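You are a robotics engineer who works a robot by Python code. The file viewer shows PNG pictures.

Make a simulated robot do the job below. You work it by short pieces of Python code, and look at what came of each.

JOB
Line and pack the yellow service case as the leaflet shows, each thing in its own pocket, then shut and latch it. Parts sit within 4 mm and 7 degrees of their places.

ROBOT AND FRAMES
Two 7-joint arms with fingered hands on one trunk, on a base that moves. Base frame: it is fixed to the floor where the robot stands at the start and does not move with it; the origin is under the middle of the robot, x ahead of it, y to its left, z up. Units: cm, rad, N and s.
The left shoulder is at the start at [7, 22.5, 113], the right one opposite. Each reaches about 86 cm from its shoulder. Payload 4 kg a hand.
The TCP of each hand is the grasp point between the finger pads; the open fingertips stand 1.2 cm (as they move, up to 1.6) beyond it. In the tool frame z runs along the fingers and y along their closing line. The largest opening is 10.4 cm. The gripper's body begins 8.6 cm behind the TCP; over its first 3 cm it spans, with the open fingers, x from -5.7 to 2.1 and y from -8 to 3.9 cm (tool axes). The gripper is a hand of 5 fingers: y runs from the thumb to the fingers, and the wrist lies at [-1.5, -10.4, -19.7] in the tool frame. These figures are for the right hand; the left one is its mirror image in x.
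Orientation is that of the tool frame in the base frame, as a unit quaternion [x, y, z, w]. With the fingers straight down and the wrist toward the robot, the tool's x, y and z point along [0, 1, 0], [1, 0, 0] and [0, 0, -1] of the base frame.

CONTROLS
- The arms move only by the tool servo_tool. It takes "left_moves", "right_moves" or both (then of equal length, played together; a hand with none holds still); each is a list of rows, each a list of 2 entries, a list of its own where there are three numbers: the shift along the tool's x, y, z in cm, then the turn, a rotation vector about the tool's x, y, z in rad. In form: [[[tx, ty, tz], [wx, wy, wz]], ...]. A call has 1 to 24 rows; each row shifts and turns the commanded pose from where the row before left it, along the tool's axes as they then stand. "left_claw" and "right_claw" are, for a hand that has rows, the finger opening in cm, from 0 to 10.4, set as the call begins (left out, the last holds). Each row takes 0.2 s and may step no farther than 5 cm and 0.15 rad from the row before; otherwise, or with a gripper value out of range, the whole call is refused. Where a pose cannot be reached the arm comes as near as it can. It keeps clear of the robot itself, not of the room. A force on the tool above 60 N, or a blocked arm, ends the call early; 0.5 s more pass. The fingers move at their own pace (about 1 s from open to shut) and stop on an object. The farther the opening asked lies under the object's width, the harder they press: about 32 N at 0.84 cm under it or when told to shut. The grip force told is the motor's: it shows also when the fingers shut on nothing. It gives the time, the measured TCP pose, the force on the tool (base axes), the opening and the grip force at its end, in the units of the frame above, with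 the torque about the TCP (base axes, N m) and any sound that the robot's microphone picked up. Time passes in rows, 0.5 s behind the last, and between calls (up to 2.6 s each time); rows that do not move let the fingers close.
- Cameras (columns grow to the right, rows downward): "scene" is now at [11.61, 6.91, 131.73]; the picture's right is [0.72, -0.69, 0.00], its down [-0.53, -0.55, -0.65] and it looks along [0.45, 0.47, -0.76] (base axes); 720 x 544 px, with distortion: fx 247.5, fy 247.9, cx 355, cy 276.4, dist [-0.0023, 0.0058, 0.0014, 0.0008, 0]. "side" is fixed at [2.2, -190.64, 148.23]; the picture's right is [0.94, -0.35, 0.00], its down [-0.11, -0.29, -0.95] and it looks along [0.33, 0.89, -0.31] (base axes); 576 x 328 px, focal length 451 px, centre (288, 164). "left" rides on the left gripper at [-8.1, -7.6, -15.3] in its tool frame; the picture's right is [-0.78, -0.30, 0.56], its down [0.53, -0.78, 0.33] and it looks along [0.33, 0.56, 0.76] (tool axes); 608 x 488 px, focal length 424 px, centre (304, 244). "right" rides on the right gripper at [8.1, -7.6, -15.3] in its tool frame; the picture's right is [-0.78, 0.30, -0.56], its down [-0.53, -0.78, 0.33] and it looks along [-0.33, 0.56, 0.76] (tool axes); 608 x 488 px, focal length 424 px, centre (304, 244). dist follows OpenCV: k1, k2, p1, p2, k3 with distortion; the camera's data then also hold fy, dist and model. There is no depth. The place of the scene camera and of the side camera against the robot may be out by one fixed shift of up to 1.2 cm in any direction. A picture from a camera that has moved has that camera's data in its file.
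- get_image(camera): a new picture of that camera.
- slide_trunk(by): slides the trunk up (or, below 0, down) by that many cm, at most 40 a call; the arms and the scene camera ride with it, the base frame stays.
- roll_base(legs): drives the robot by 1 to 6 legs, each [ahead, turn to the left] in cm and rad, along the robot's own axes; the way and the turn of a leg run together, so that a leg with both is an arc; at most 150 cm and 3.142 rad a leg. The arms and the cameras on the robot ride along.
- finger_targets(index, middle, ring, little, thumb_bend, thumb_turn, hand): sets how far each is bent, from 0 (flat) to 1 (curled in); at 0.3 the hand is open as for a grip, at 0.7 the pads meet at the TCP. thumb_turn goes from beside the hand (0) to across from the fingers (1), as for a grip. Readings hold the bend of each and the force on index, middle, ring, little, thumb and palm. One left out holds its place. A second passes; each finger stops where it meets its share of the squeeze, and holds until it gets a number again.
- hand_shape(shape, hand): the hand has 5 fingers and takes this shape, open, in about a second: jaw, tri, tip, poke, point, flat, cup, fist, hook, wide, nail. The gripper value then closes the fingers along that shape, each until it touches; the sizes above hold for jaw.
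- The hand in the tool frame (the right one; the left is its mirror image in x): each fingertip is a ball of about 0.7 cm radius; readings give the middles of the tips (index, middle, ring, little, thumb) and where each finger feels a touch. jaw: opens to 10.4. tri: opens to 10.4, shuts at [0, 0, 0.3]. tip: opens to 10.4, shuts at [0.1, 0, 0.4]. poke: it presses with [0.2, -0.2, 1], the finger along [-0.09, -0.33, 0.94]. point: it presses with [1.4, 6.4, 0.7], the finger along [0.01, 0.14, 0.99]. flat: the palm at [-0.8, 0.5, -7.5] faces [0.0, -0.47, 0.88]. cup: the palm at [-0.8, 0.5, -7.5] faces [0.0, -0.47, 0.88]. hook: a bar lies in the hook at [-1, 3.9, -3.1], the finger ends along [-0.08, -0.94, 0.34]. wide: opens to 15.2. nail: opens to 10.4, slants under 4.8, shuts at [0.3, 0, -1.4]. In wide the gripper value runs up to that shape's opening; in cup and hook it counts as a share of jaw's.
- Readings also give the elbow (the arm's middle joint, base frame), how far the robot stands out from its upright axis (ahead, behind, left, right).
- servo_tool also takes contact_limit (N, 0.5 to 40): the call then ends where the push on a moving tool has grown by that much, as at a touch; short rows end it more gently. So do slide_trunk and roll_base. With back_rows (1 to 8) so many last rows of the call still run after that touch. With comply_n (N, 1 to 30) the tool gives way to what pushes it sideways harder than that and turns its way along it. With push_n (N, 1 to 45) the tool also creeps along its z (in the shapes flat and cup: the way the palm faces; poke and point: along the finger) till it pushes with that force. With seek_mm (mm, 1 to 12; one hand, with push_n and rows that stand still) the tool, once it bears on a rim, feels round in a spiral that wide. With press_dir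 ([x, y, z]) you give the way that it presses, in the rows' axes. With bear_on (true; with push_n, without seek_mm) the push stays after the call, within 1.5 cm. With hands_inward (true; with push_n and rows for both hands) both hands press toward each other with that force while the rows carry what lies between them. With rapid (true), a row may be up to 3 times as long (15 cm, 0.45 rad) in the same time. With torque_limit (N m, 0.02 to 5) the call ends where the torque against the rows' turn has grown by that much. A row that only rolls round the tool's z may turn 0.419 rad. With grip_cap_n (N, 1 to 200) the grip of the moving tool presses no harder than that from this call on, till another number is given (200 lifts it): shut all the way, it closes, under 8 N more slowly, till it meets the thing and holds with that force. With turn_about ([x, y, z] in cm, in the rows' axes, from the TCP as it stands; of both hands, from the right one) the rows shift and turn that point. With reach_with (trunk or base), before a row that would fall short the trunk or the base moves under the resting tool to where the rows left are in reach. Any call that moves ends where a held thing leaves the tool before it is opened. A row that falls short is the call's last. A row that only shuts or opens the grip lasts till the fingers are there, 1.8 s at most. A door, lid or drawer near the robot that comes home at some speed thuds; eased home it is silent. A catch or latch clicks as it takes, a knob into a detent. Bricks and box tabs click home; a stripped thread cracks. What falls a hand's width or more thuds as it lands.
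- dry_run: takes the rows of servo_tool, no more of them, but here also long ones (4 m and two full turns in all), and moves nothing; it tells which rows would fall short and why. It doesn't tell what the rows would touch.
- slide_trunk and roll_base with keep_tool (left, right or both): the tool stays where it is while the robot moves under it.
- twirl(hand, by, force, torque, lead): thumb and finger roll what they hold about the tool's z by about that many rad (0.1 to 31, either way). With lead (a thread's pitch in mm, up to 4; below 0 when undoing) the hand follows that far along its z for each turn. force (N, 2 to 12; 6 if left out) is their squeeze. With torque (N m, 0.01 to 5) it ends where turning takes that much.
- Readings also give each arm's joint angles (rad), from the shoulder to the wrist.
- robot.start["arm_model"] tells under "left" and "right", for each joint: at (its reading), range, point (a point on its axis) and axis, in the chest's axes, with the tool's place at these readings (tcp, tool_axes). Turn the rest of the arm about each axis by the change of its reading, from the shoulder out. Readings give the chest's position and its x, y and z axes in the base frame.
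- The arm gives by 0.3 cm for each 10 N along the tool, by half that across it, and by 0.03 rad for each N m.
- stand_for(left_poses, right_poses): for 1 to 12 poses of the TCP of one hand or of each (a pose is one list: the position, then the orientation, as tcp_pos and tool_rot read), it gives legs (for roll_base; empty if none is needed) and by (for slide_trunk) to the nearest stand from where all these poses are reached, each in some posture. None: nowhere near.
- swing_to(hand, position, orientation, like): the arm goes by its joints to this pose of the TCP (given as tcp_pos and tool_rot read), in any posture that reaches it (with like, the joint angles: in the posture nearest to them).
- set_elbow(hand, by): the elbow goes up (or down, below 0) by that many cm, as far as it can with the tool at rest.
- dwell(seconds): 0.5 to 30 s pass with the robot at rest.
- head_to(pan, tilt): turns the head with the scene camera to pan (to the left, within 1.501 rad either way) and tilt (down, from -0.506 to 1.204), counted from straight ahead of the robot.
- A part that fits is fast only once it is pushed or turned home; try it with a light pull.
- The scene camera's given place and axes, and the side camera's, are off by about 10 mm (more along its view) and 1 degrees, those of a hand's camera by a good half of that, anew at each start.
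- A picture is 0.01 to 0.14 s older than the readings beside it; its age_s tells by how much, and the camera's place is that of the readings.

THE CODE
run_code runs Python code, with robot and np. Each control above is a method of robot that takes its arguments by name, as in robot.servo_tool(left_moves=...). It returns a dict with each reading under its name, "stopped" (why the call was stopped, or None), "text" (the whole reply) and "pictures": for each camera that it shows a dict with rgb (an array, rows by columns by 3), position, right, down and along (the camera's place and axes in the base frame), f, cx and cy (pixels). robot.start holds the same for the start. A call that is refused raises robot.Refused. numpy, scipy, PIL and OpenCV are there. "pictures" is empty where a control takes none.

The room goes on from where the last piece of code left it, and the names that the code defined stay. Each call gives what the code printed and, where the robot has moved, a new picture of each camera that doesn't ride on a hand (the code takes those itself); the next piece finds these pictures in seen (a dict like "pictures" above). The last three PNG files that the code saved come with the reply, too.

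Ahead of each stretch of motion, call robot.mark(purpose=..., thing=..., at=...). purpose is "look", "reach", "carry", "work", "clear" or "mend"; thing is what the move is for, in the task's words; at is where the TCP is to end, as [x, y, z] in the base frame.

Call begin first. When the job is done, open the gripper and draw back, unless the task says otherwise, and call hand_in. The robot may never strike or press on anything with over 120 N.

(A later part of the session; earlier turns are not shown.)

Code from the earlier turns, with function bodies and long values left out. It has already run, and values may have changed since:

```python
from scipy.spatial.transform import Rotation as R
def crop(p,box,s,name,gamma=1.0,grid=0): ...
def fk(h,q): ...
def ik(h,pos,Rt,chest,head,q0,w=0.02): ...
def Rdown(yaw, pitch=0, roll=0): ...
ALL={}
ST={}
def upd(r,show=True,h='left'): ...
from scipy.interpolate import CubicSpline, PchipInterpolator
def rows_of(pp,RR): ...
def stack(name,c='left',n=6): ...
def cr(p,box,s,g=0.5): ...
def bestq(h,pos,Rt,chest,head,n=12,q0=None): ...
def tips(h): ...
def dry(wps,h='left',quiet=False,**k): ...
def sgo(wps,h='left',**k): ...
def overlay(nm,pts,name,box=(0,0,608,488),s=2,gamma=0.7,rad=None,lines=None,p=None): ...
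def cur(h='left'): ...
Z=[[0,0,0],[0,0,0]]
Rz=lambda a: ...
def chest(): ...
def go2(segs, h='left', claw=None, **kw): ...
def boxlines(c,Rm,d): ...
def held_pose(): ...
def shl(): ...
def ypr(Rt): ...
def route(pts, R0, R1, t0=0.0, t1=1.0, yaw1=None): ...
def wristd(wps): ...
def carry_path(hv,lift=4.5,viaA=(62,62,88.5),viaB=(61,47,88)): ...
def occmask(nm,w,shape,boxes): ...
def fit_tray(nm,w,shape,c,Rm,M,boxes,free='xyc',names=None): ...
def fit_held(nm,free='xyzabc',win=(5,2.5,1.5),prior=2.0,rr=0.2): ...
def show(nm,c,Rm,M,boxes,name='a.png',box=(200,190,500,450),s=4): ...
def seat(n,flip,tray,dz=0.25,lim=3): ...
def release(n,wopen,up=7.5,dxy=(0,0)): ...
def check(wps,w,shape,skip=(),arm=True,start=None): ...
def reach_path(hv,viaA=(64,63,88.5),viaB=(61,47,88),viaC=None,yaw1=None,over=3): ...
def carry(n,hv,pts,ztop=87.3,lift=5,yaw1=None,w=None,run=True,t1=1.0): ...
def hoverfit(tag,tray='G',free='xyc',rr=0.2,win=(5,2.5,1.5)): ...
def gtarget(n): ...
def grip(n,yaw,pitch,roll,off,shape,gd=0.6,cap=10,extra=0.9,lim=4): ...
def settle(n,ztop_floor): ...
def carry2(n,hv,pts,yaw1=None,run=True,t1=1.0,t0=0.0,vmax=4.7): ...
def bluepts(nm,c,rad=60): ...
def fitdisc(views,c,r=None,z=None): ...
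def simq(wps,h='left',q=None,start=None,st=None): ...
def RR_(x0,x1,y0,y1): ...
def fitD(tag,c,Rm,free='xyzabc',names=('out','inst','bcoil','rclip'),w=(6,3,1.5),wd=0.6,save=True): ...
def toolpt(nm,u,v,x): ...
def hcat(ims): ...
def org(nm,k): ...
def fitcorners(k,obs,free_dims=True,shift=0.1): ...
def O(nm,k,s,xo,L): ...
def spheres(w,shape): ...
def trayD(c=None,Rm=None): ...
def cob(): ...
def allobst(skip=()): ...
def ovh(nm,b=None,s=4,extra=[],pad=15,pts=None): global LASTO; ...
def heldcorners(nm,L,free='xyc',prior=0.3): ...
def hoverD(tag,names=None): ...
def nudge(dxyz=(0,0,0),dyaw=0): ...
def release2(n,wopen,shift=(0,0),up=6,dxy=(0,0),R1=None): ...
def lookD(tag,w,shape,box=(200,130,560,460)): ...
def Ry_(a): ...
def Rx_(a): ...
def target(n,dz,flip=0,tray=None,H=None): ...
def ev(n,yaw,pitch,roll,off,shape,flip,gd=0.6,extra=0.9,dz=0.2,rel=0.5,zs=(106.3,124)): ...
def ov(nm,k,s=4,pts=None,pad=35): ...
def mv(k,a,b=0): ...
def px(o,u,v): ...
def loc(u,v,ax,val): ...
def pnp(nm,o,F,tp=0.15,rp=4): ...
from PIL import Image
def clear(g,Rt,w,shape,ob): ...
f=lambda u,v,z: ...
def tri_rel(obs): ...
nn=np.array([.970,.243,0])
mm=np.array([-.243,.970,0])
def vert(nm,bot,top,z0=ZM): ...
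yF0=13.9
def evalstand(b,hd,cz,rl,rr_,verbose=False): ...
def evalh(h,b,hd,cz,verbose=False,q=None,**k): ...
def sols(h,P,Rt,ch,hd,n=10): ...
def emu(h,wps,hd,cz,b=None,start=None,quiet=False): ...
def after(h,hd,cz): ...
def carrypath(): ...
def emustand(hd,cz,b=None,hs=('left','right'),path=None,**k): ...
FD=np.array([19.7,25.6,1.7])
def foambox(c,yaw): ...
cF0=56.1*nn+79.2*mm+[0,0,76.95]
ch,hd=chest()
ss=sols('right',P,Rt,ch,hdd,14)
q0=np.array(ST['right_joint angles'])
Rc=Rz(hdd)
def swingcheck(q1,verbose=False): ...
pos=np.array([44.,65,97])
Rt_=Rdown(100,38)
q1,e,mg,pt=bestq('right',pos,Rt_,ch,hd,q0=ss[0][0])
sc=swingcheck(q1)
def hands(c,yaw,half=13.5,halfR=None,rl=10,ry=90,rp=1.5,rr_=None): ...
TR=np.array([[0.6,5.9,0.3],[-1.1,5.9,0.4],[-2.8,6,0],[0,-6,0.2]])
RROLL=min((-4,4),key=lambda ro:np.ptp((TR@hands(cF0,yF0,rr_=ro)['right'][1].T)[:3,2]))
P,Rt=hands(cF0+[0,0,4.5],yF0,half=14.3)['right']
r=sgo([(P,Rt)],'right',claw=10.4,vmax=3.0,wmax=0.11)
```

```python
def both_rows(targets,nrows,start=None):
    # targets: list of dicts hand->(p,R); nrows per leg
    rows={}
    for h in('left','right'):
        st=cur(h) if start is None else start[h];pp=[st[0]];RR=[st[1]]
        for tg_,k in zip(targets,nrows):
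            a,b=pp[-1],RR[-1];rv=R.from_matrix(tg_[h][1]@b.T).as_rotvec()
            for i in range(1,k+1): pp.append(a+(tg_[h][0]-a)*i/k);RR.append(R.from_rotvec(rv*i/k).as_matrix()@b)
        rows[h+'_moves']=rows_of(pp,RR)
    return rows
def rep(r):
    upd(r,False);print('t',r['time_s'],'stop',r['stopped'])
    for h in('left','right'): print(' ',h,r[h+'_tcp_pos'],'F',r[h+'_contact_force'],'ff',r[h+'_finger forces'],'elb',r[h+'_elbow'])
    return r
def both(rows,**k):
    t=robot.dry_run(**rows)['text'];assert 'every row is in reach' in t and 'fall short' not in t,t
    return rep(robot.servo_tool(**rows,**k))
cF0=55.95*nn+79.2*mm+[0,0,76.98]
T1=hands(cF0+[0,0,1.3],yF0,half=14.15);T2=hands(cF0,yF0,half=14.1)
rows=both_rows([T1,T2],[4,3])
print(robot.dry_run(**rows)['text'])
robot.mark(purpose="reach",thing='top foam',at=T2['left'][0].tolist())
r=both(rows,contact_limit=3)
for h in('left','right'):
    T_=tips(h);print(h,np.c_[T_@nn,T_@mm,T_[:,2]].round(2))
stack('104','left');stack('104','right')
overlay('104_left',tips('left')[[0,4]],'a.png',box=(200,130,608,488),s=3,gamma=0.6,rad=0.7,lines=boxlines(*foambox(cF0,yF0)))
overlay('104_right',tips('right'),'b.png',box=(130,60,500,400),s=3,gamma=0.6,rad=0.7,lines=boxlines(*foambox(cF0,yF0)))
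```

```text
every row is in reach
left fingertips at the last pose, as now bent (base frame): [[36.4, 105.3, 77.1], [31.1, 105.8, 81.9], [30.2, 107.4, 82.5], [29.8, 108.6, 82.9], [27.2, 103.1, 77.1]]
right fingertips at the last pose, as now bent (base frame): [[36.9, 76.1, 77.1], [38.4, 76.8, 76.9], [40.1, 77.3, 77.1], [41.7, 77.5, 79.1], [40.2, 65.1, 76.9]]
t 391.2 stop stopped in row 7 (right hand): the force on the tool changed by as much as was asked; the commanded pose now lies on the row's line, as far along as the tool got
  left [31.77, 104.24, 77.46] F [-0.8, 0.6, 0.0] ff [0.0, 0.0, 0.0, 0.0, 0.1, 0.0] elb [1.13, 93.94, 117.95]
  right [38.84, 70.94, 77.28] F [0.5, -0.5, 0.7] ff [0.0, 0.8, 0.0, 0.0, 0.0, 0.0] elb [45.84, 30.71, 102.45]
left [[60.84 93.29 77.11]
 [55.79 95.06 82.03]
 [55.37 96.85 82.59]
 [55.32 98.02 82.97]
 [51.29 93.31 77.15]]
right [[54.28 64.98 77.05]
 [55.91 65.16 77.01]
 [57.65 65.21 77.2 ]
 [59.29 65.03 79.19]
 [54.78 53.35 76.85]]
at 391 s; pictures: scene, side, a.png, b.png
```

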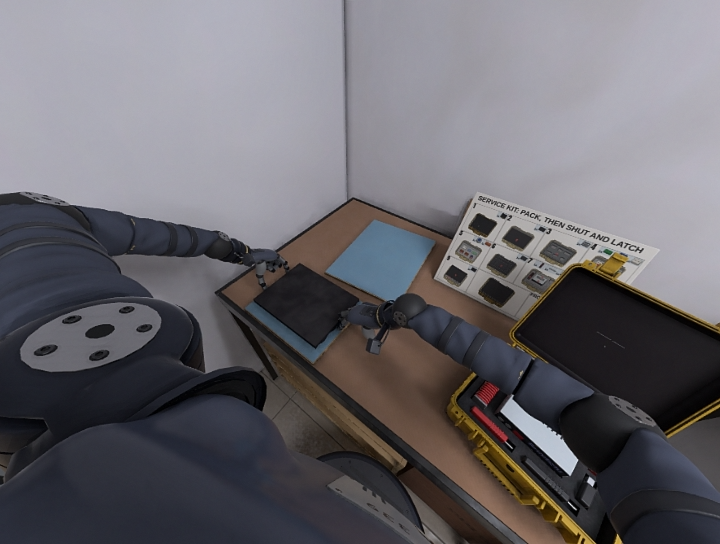

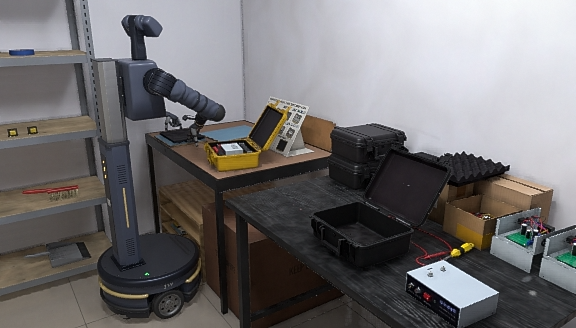

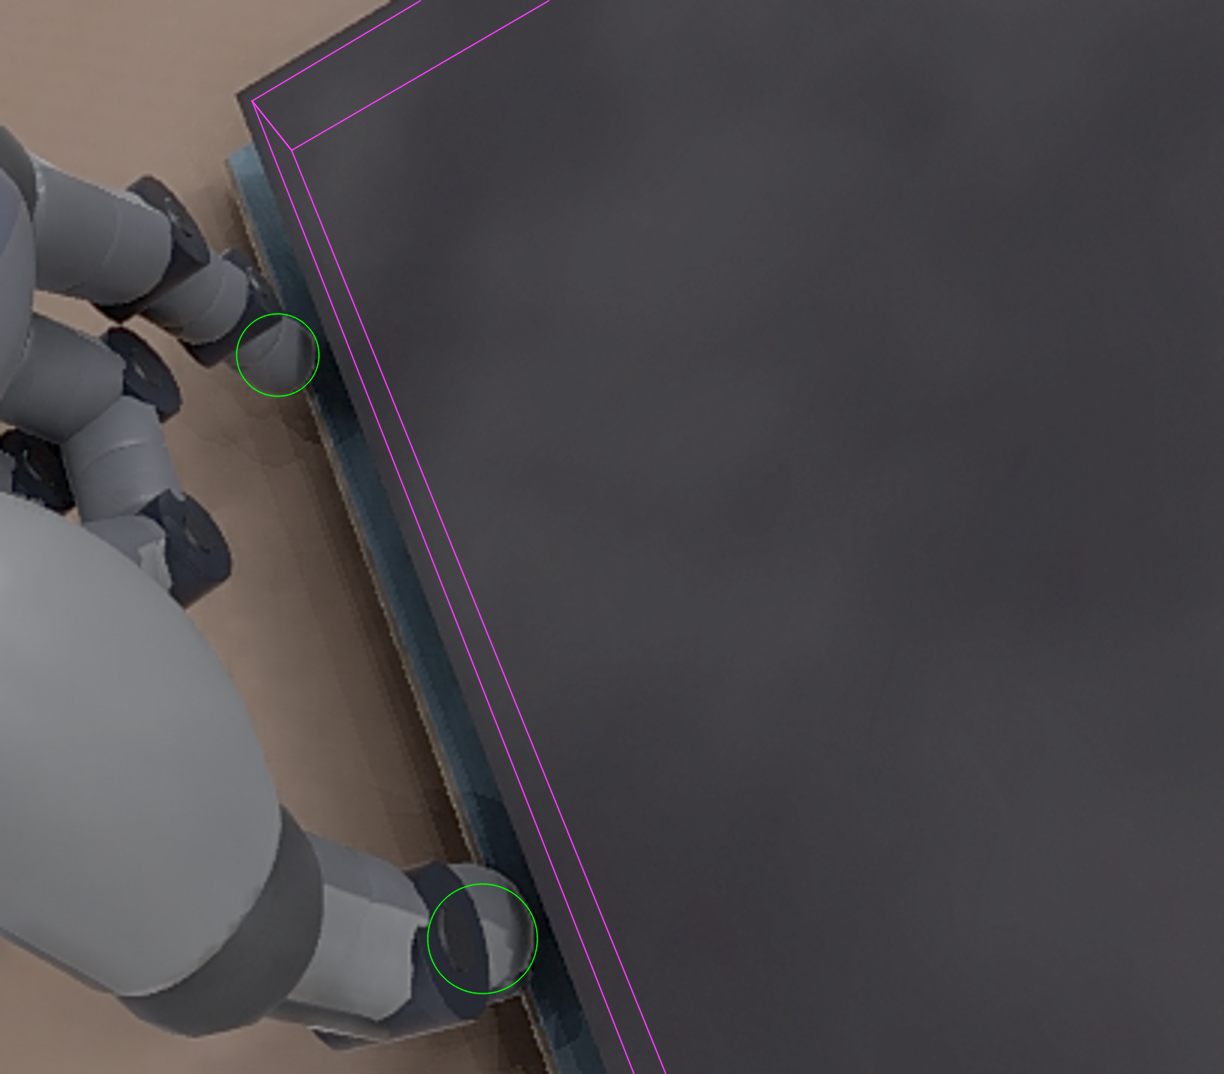

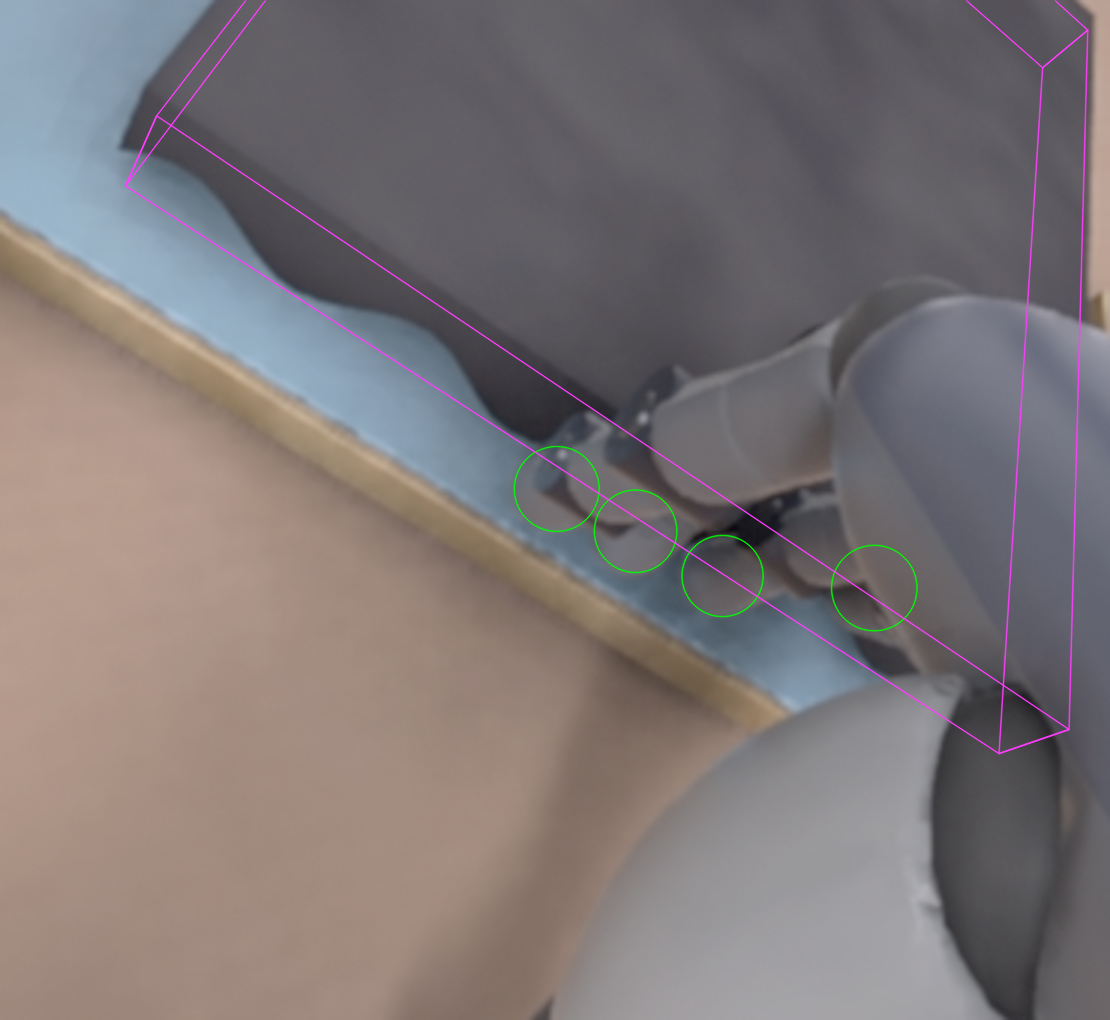

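```python
ZF=76.22
def foambox(c,yaw): return (np.array([c[0],c[1],ZF+FD[2]/2]),Rz(yaw),FD)
cL,cR=cur('left'),cur('right')
T1={'left':(cL[0]+[0,0,0.12]-0.35*mm,cL[1]),'right':(cR[0]+[0,0,0.22]+0.4*mm,cR[1])}
T0={'left':(cL[0]+[0,0,0.1]-0.1*mm,cL[1]),'right':(cR[0]+[0,0,0.22]+0.1*mm,cR[1])}
r=both(both_rows([T0,T1],[1,1],start={'left':cL,'right':cR}))
robot.mark(purpose="work",thing='top foam',at=T1['left'][0].tolist())
r=rep(robot.servo_tool(left_moves=[Z]*8,right_moves=[Z]*8,push_n=7,hands_inward=True))
print(r['text'][:900])
for h in('left','right'):
    T_=tips(h);print(h,np.c_[T_@nn,T_@mm,T_[:,2]].round(2),r.get(h+'_touch'))
```

```text
t 392.2 stop None
  left [32.01, 104.0, 77.65] F [-0.5, 0.7, 0.1] ff [0.0, 0.0, 0.0, 0.1, 0.3, 0.0] elb [1.01, 94.12, 117.84]
  right [38.83, 71.19, 77.56] F [0.2, -0.5, -0.4] ff [0.0, 0.3, 0.0, 0.0, 0.1, 0.1] elb [45.41, 30.76, 102.65]
t 394.3 stop None
  left [31.9, 103.85, 77.65] F [-2.9, 9.6, -0.9] ff [4.0, 0.1, 0.0, 0.0, 4.7, 0.1] elb [1.12, 94.1, 118.12]
  right [38.85, 71.53, 77.67] F [2.0, -9.4, 3.6] ff [0.1, 10.6, 0.1, 0.0, 0.0, 0.1] elb [45.27, 30.94, 102.7]
time_s: 394.3
left_tcp_pos: [31.9, 103.85, 77.65]
left_tool_rot: [0.611, 0.787, -0.05, 0.069]
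left_contact_force: [-2.9, 9.6, -0.9]
left_mean force: [-1.2, 5.85, -0.16]
left_ft_torque: [0.07, 0.06, -0.02]
left_gripper_width: 8.14
left_finger_force: 0.2
left_shape: tip
left_bend: [0.39, 0.93, 0.95, 0.96, 0.39, 0.99]
left_finger forces: [4.0, 0.1, 0.0, 0.0, 4.7, 0.1]
left_fingertips: [[0.01, 4.72, 0.37], [0.87, -0.34, -4.77], [2.54, -0.77, -5.64], [3.62, -0.82, -6.21], [0.08, -4.73, 0.35]]
left_touch: [[-0.53, 4.73, 0.3], -, -, -, [-0.52, -4.75, 0.42]]
left_joint angles: [1.189, 1.534, -1.957, 1.412, 2.658, -0.314, -0.993]
left_elbow: [1.12, 94.1, 118.12]
right_tcp_pos: [38.85, 71.53, 77.67]
right_tool_rot: [-0.117, 0.992, 0.012, -0.036]
right_contact_force: [2.0, -9.4, 3.6]
right_mean force: [1.38, -6.15, 2.88]
right_ft_torque: [0.31, 0.02, -0.1]
right_gripper_width: 10.28
right_finger_fo
left [[60.89 92.81 77.37]
 [55.8  94.52 82.26]
 [55.36 96.31 82.83]
 [55.31 97.47 83.21]
 [51.44 92.87 77.32]] [[-0.53, 4.73, 0.3], None, None, None, [-0.52, -4.75, 0.42]]
right [[54.44 65.57 77.37]
 [56.07 65.58 77.16]
 [57.72 65.73 77.55]
 [59.44 65.61 79.51]
 [54.92 53.94 77.12]] [None, [-1.1, 6.77, -0.46], None, None, None]
at 394 s; pictures: scene, side
```

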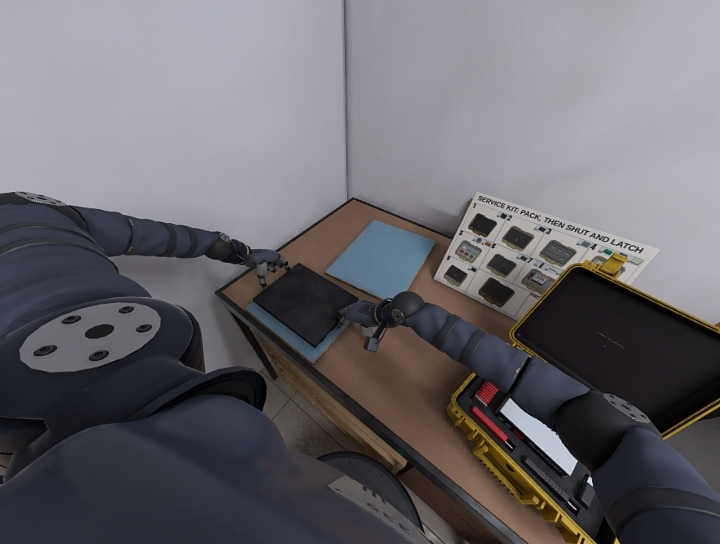

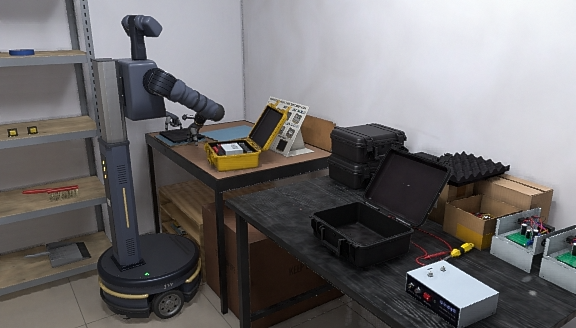

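```python
cR=cur('right')
tg=cR[0]-2.9*mm+[0,0,0.15]
robot.mark(purpose="mend",thing='top foam',at=tg.tolist())
r=sgo([(tg,cR[1])],'right',vmax=1.2,ease=False)
r=rep(robot.finger_targets(hand='right',index=0.18,middle=0.19,ring=0.19,thumb_bend=0.2))
print(r['right_fingertips'],r['right_bend'])
for h in('left','right'):
    T_=tips(h);print(h,np.c_[T_@nn,T_@mm,T_[:,2]].round(2),r.get(h+'_touch'))
stack('105','right');stack('105','left')
overlay('105_right',tips('right'),'b.png',box=(130,60,500,400),s=3,gamma=0.6,rad=0.7,lines=boxlines(*foambox(cF0,yF0)))
crop(ALL['105_right'],(230,130,430,290),6,'a.png',0.6)
```

```text
t 395.4 stop None | pos [39.31, 68.97, 77.74] F [0.1, 0.3, 0.8] w 10.3 g 0.0
   err [-0.19  0.49  0.03] [-0.33  0.39  0.36] q [ 1.03 -0.01 -1.61  1.34  1.25 -0.76 -0.21] elb [46.24, 28.45, 102.69] chest z 119.69
t 396.7 stop None
  left [32.09, 103.5, 77.52] F [-0.7, 0.8, -0.2] ff [0.0, 0.1, 0.0, 0.0, 0.0, 0.0] elb [0.89, 94.23, 117.7]
  right [39.3, 68.98, 77.73] F [0.3, -0.7, -0.3] ff [0.0, 0.2, 0.0, 0.0, 0.0, 0.1] elb [46.24, 28.45, 102.69]
[[0.71, 6.49, 0.01], [-1.13, 7.88, 0.06], [-2.85, 7.44, -0.6], [-4.29, 5.83, -2.06], [-0.08, -6.82, -0.14]] [0.25, 0.19, 0.19, 0.3, 0.22, 0.97]
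left [[60.94 92.53 77.2 ]
 [55.82 94.28 82.11]
 [55.38 96.07 82.67]
 [55.33 97.23 83.04]
 [51.4  92.42 77.26]] None
right [[54.2  64.01 77.96]
 [56.04 65.4  77.8 ]
 [57.8  64.94 78.31]
 [59.35 63.29 79.61]
 [54.96 50.7  77.68]] None
at 397 s; pictures: scene, side, b.png, a.png
```

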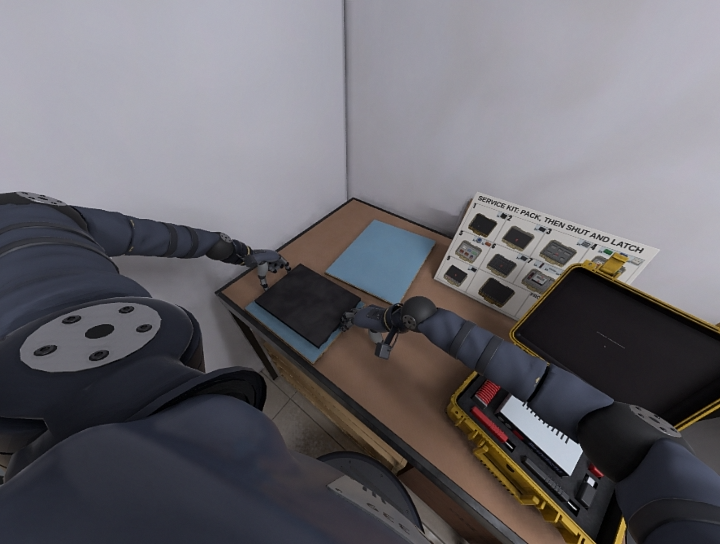

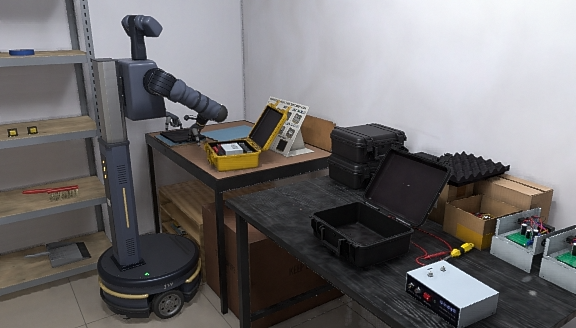

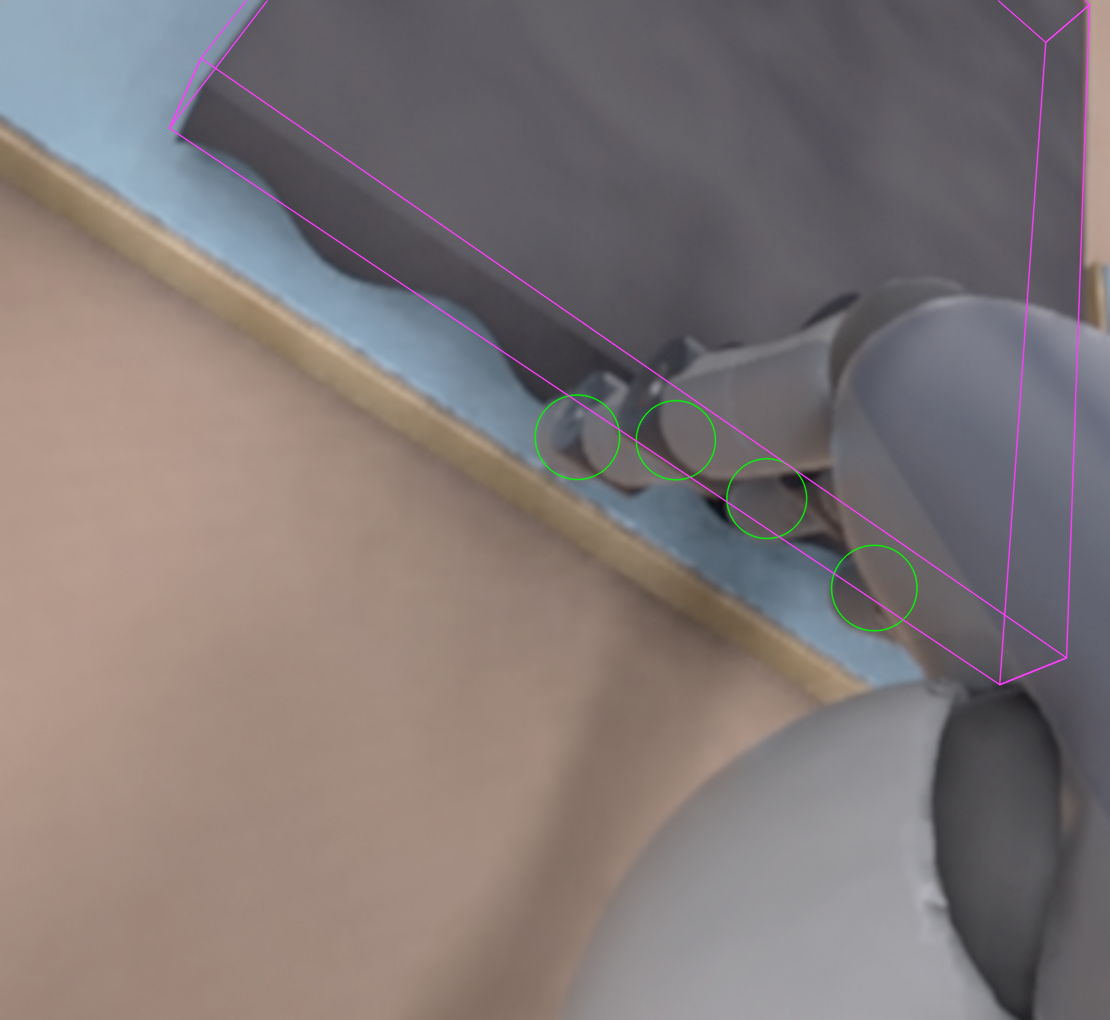

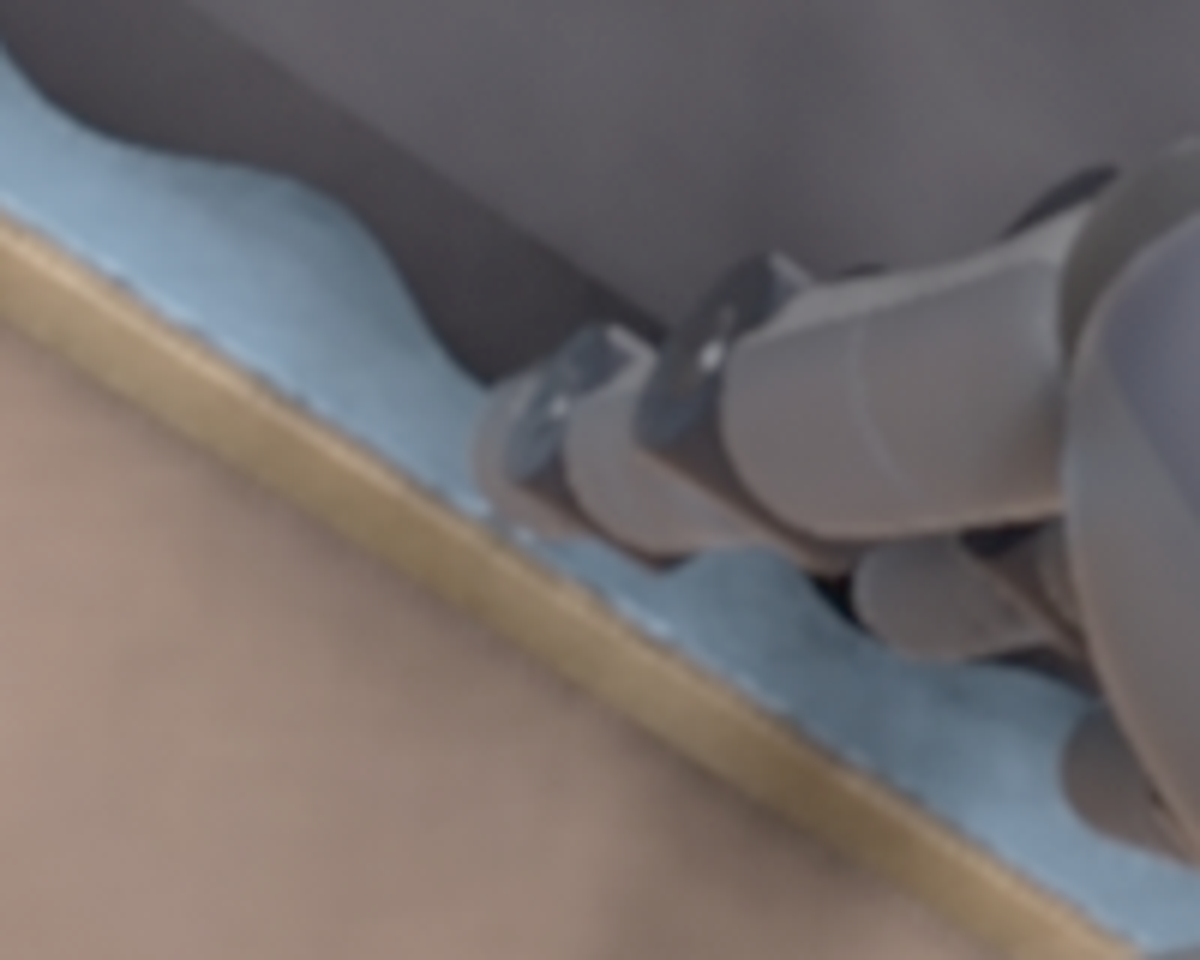

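```python
cR=cur('right')
r=go2([([(cR[0]-0.25*mm+[0,0,-0.15],cR[1]),(cR[0]-0.25*mm+[0,0,-0.55],cR[1])],0.25,0.1)],h='right',contact_limit=2.5)
T_=tips('right');print(np.c_[T_@nn,T_@mm,T_[:,2]].round(2))
robot.mark(purpose="work",thing='top foam',at=cur('left')[0].tolist())
r=rep(robot.servo_tool(left_moves=[Z]*8,right_moves=[Z]*8,push_n=6,hands_inward=True))
print(r['left_mean force'],r['right_mean force'],r['right_fingertips'])
for h in('left','right'):
    T_=tips(h);print(h,np.c_[T_@nn,T_@mm,T_[:,2]].round(2),r.get(h+'_touch'))
```

```text
t 397.8 stop None | pos [39.4, 68.66, 77.17] F [0.0, -0.4, -0.5] w 12.04 g 0.0
   err [ 0.03 -0.25 -0.22] [ 0.06 -0.05 -0.03] ff [0.1, 0.0, 0.0, 0.0, 0.1, 0.0] T [-0.03, 0.0, -0.01]
[[54.25 63.71 77.34]
 [56.01 64.9  77.04]
 [57.77 64.44 77.56]
 [59.32 62.79 78.86]
 [54.92 50.2  76.91]]
t 399.9 stop None
  left [32.02, 103.2, 77.66] F [-1.6, 7.5, -0.5] ff [4.3, 0.1, 0.0, 0.0, 2.7, 0.0] elb [0.68, 94.35, 118.12]
  right [39.42, 69.17, 77.13] F [0.4, -6.5, 1.0] ff [0.0, 6.6, 0.0, 0.0, 0.0, 0.1] elb [46.02, 28.87, 102.57]
[-0.85, 4.09, -0.23] [0.8, -4.32, 0.29] [[0.77, 7.43, -0.55], [-1.2, 7.55, 0.03], [-2.85, 7.44, -0.6], [-4.29, 5.83, -2.06], [-0.08, -6.82, -0.14]]
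left [[60.77 92.18 77.28]
 [55.63 93.86 82.2 ]
 [55.19 95.65 82.78]
 [55.13 96.81 83.16]
 [51.16 92.24 77.2 ]] [[-0.56, 4.81, 0.39], None, None, None, [-0.5, -4.81, 0.57]]
right [[54.22 64.91 77.95]
 [56.14 65.04 77.22]
 [57.83 64.91 77.72]
 [59.37 63.27 79.03]
 [54.99 50.67 77.13]] [None, [-0.79, 8.42, -0.21], None, None, None]
at 400 s; pictures: scene, side
```

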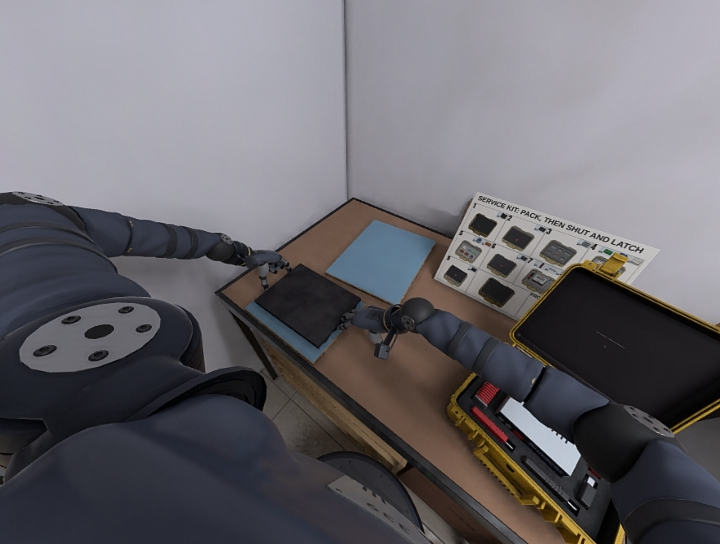

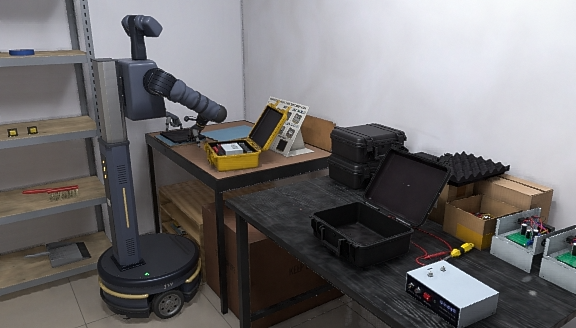

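```python
cL,cR=cur('left'),cur('right')
FH={'c':55.95*nn+78.6*mm+[0,0,ZF+0.85],'yaw':13.7}
def foamrows(cs,ys,c0,y0,st=None):
    st=st or {'left':cur('left'),'right':cur('right')};rows={}
    for h in('left','right'):
        p,Rm=st[h];pp=[p];RR=[Rm]
        for c,y in zip(cs,ys):
            D=Rz(y-y0);pp.append(np.array(c)+D@(p-c0));RR.append(D@Rm)
        rows[h+'_moves']=rows_of(pp,RR)
    return rows
c0=FH['c']
cs=[c0+[0,0,z] for z in(0.3,0.8,1.5,2.3,3.0)]
rows=foamrows(cs,[13.7]*5,c0,13.7)
robot.mark(purpose="carry",thing='top foam',at=(cL[0]+[0,0,3]).tolist())
r=both(rows,push_n=6,hands_inward=True)
for h in('left','right'):
    T_=tips(h);print(h,np.c_[T_@nn,T_@mm,T_[:,2]].round(2)[[0,1,4]],r.get(h+'_touch'))
stack('106','right');stack('106','left');FH['c']=c0+[0,0,3]
fb=(FH['c'],Rz(FH['yaw']),FD)
overlay('106_left',tips('left')[[0,4]],'a.png',box=(200,100,608,488),s=3,gamma=0.6,rad=0.7,lines=boxlines(*fb))
overlay('106_right',tips('right')[:3],'b.png',box=(130,0,520,350),s=3,gamma=0.6,rad=0.7,lines=boxlines(*fb))
```

```text
t 401.4 stop None
  left [32.06, 103.18, 80.68] F [-1.7, 6.4, -0.5] ff [3.6, 0.1, 0.0, 0.0, 2.2, 0.0] elb [-1.12, 93.61, 119.14]
  right [39.19, 69.18, 80.1] F [0.8, -6.3, -0.5] ff [0.1, 5.8, 0.0, 0.0, 0.1, 0.0] elb [47.03, 28.42, 103.46]
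left [[60.5  92.29 80.05]
 [55.63 93.91 85.34]
 [51.65 92.35 80.11]] [[-0.4, 4.51, 0.27], None, None, None, [-0.28, -4.36, 0.43]]
right [[54.3  64.96 80.94]
 [55.72 65.34 80.27]
 [55.05 50.73 80.13]] [None, [-1.01, 8.46, -0.2], None, None, None]
at 401 s; pictures: scene, side, a.png, b.png
```

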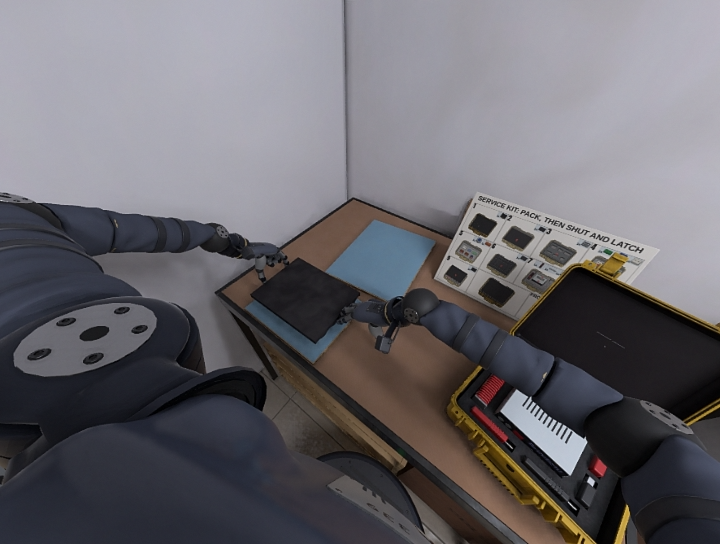

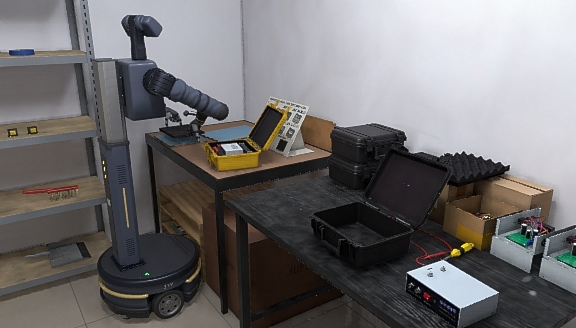

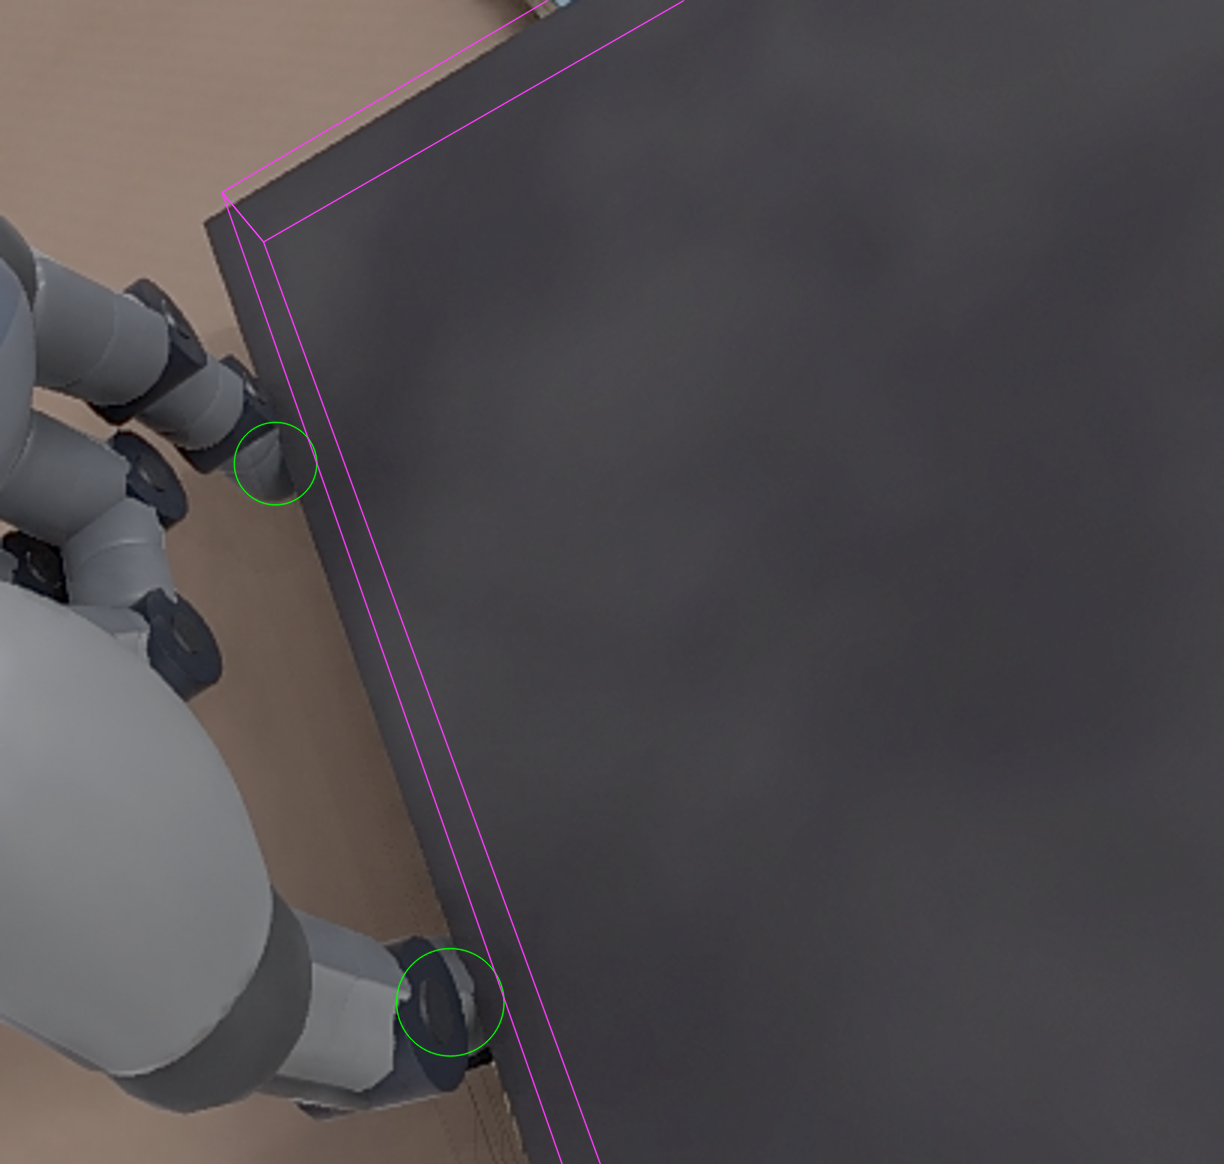

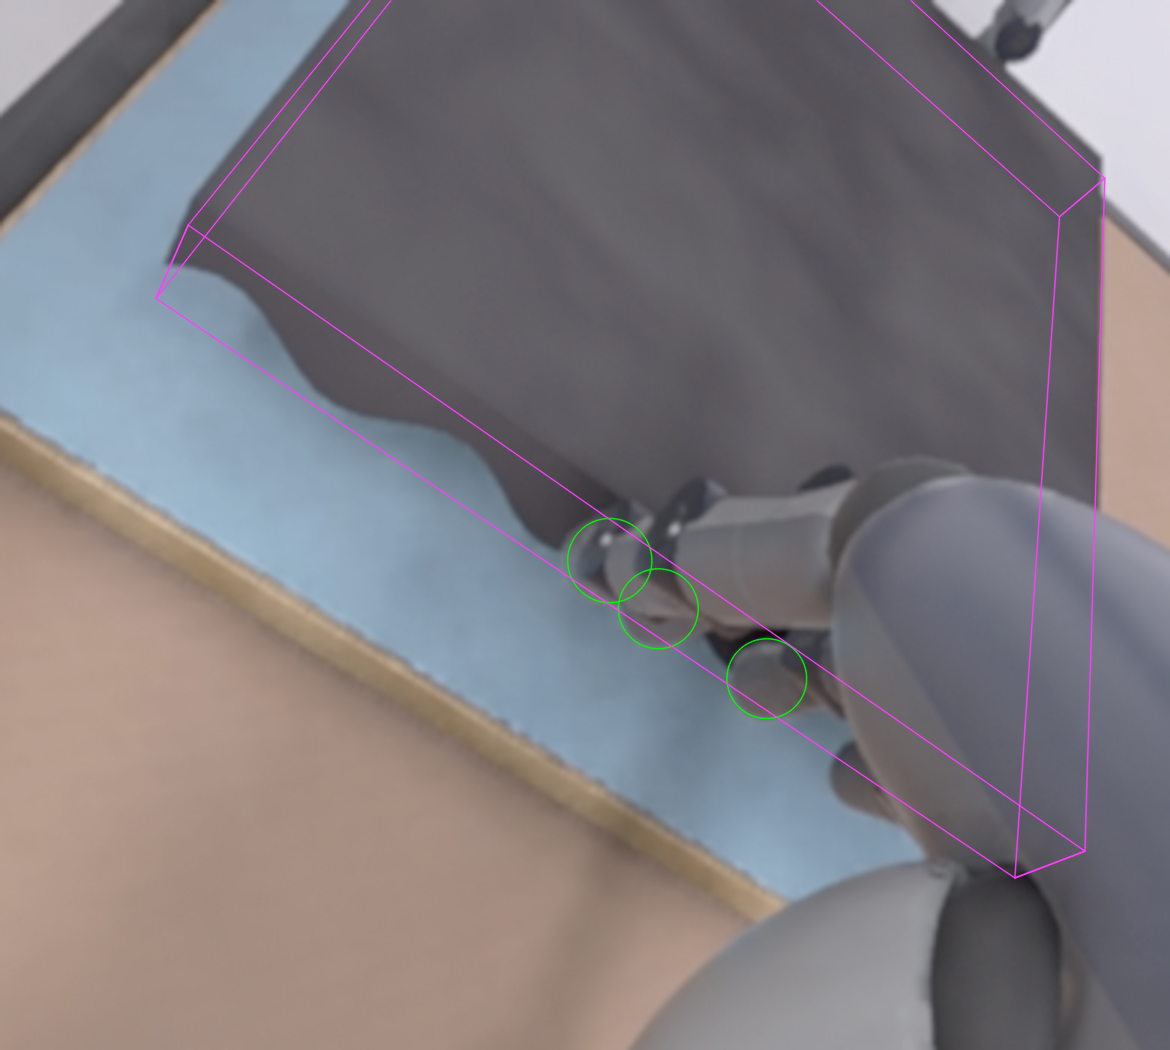

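```python
print(r['left_gripper_width'],r['left_finger_force'],r['left_bend'],r['left_fingertips'],r['right_fingertips'],r['right_bend'])
stack('107','left')
a=cr(ALL['106_left'],(240,160,420,488),3,0.6);b=cr(ALL['107_left'],(240,160,420,488),3,0.6);c=cr(ALL['105_left'],(240,160,420,488),3,0.6)
Image.fromarray(hcat([c,a,b])).save('a.png')
```

```text
7.73 0.6 [0.4, 0.96, 0.98, 0.99, 0.41, 1.0] [[0.19, 4.46, 0.42], [0.9, -0.37, -5.09], [2.5, -0.72, -5.9], [3.6, -0.78, -6.45], [0.28, -4.39, 0.31]] [[0.77, 7.43, -0.55], [-0.7, 7.8, 0.02], [-2.85, 7.44, -0.6], [-4.29, 5.83, -2.06], [-0.08, -6.82, -0.14]] [0.18, 0.19, 0.19, 0.3, 0.19, 0.98]
at 401 s; pictures: a.png
```

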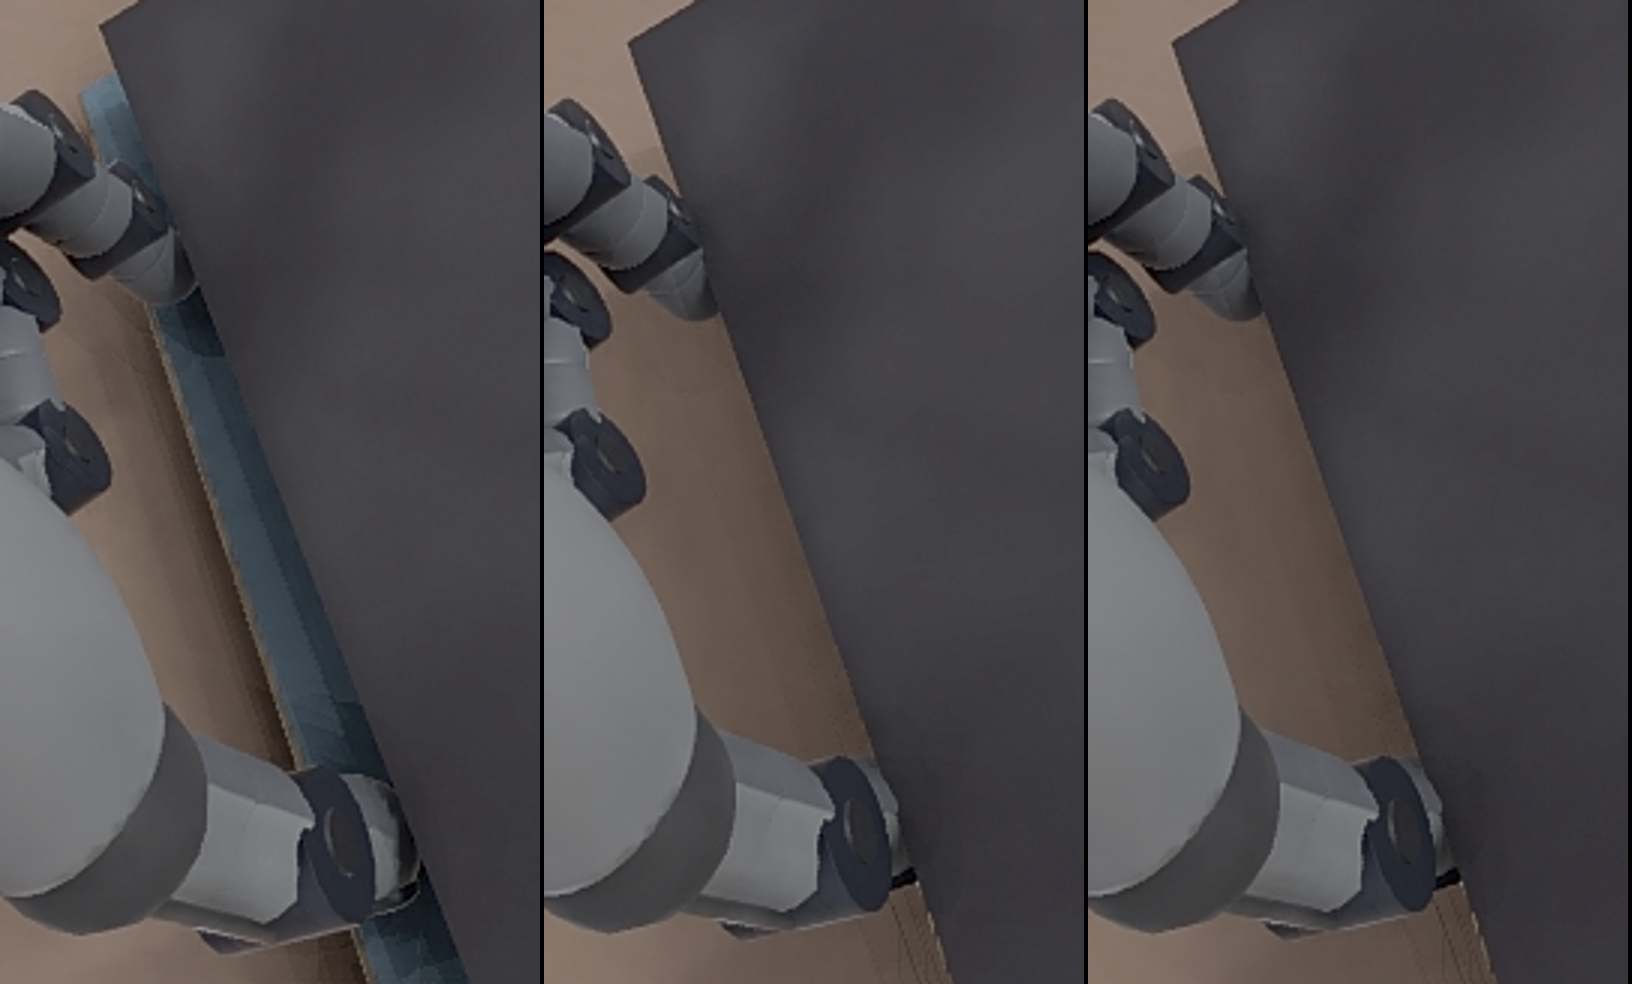

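```python
c0=55.85*nn+78.8*mm+[0,0,80.15];y0=13.7
cH=np.array([52.0,31.07,86.7])
u=cH-c0;u[2]=0;Ld=np.linalg.norm(u);u/=Ld;print(Ld)
ss_=np.array([0,2.0,6,11,20,Ld]);zz=np.array([80.15,83.0,85.6,86.6,86.7,86.7])
fz=PchipInterpolator(ss_,zz)
fine=np.linspace(0,Ld,2000);arc=np.r_[0,np.cumsum(np.hypot(np.diff(fine),np.diff(fz(fine))))]
steps=np.r_[0.7,1.4,2.1,[2.9]*19,2.2,1.5,0.8];steps=np.r_[0.8,1.6,2.4,[3.15]*18,2.2,1.3,0.7][:24+0]
steps=np.r_[0.9,1.8,2.7,[3.25]*18,2.4,1.4,0.7];steps*=arc[-1]/steps.sum();print(len(steps),steps.round(2))
sv=np.interp(np.cumsum(steps),arc,fine)
cs=[c0*[1,1,0]+u*s+[0,0,float(fz(s))] for s in sv];ys=[y0+(0.69-y0)*s/Ld for s in sv]
rows=foamrows(cs,ys,c0,y0)
print(robot.dry_run(**rows)['text'])
for h in('left','right'):
    q=np.array(ST[h+'_joint angles']);p,Rm=cur(h);ch,hd=chest();out=[]
    for c,y in zip(cs,ys):
        D=Rz(y-y0);q2,e,pt=ik(h,c+D@(p-c0),D@Rm,ch,hd,q,w=0.05);out.append(np.abs(q2-q).max());q=q2
    print(h,np.round(out,2),q.round(2),pt[3].round(0))
```

```text
61.33309124129078
24 [0.84 1.68 2.52 3.03 3.03 3.03 3.03 3.03 3.03 3.03 3.03 3.03 3.03 3.03 3.03 3.03 3.03 3.03 3.03 3.03 3.03 2.24 1.3  0.65]
every row is in reach
left fingertips at the last pose, as now bent (base frame): [[56.3, 44.4, 86.9], [51.4, 45.9, 92.1], [51.1, 47.6, 92.7], [50.9, 48.8, 93.1], [47.4, 44.3, 86.9]]
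right fingertips at the last pose, as now bent (base frame): [[50.5, 17.3, 87.3], [52.0, 17.7, 86.7], [54.2, 17.4, 87.2], [55.7, 15.7, 88.4], [51.6, 3.1, 86.6]]
left [0.07 0.14 0.19 0.21 0.21 0.2  0.2  0.18 0.16 0.14 0.11 0.09 0.09 0.09 0.1  0.1  0.1  0.1  0.1  0.1  0.1  0.07 0.04 0.02] [ 1.18  0.35 -1.62  1.98  0.53 -1.3   1.54] [ 33.  79. 108.]
right [0.03 0.06 0.09 0.1  0.09 0.09 0.09 0.09 0.1  0.1  0.1  0.1  0.09 0.1  0.11 0.12 0.12 0.12 0.12 0.11 0.1  0.07 0.04 0.02] [ 1.    1.62 -1.46  1.83  2.24 -0.98 -1.44] [ 29. -13. 120.]
at 401 s; pictures: scene, side
```

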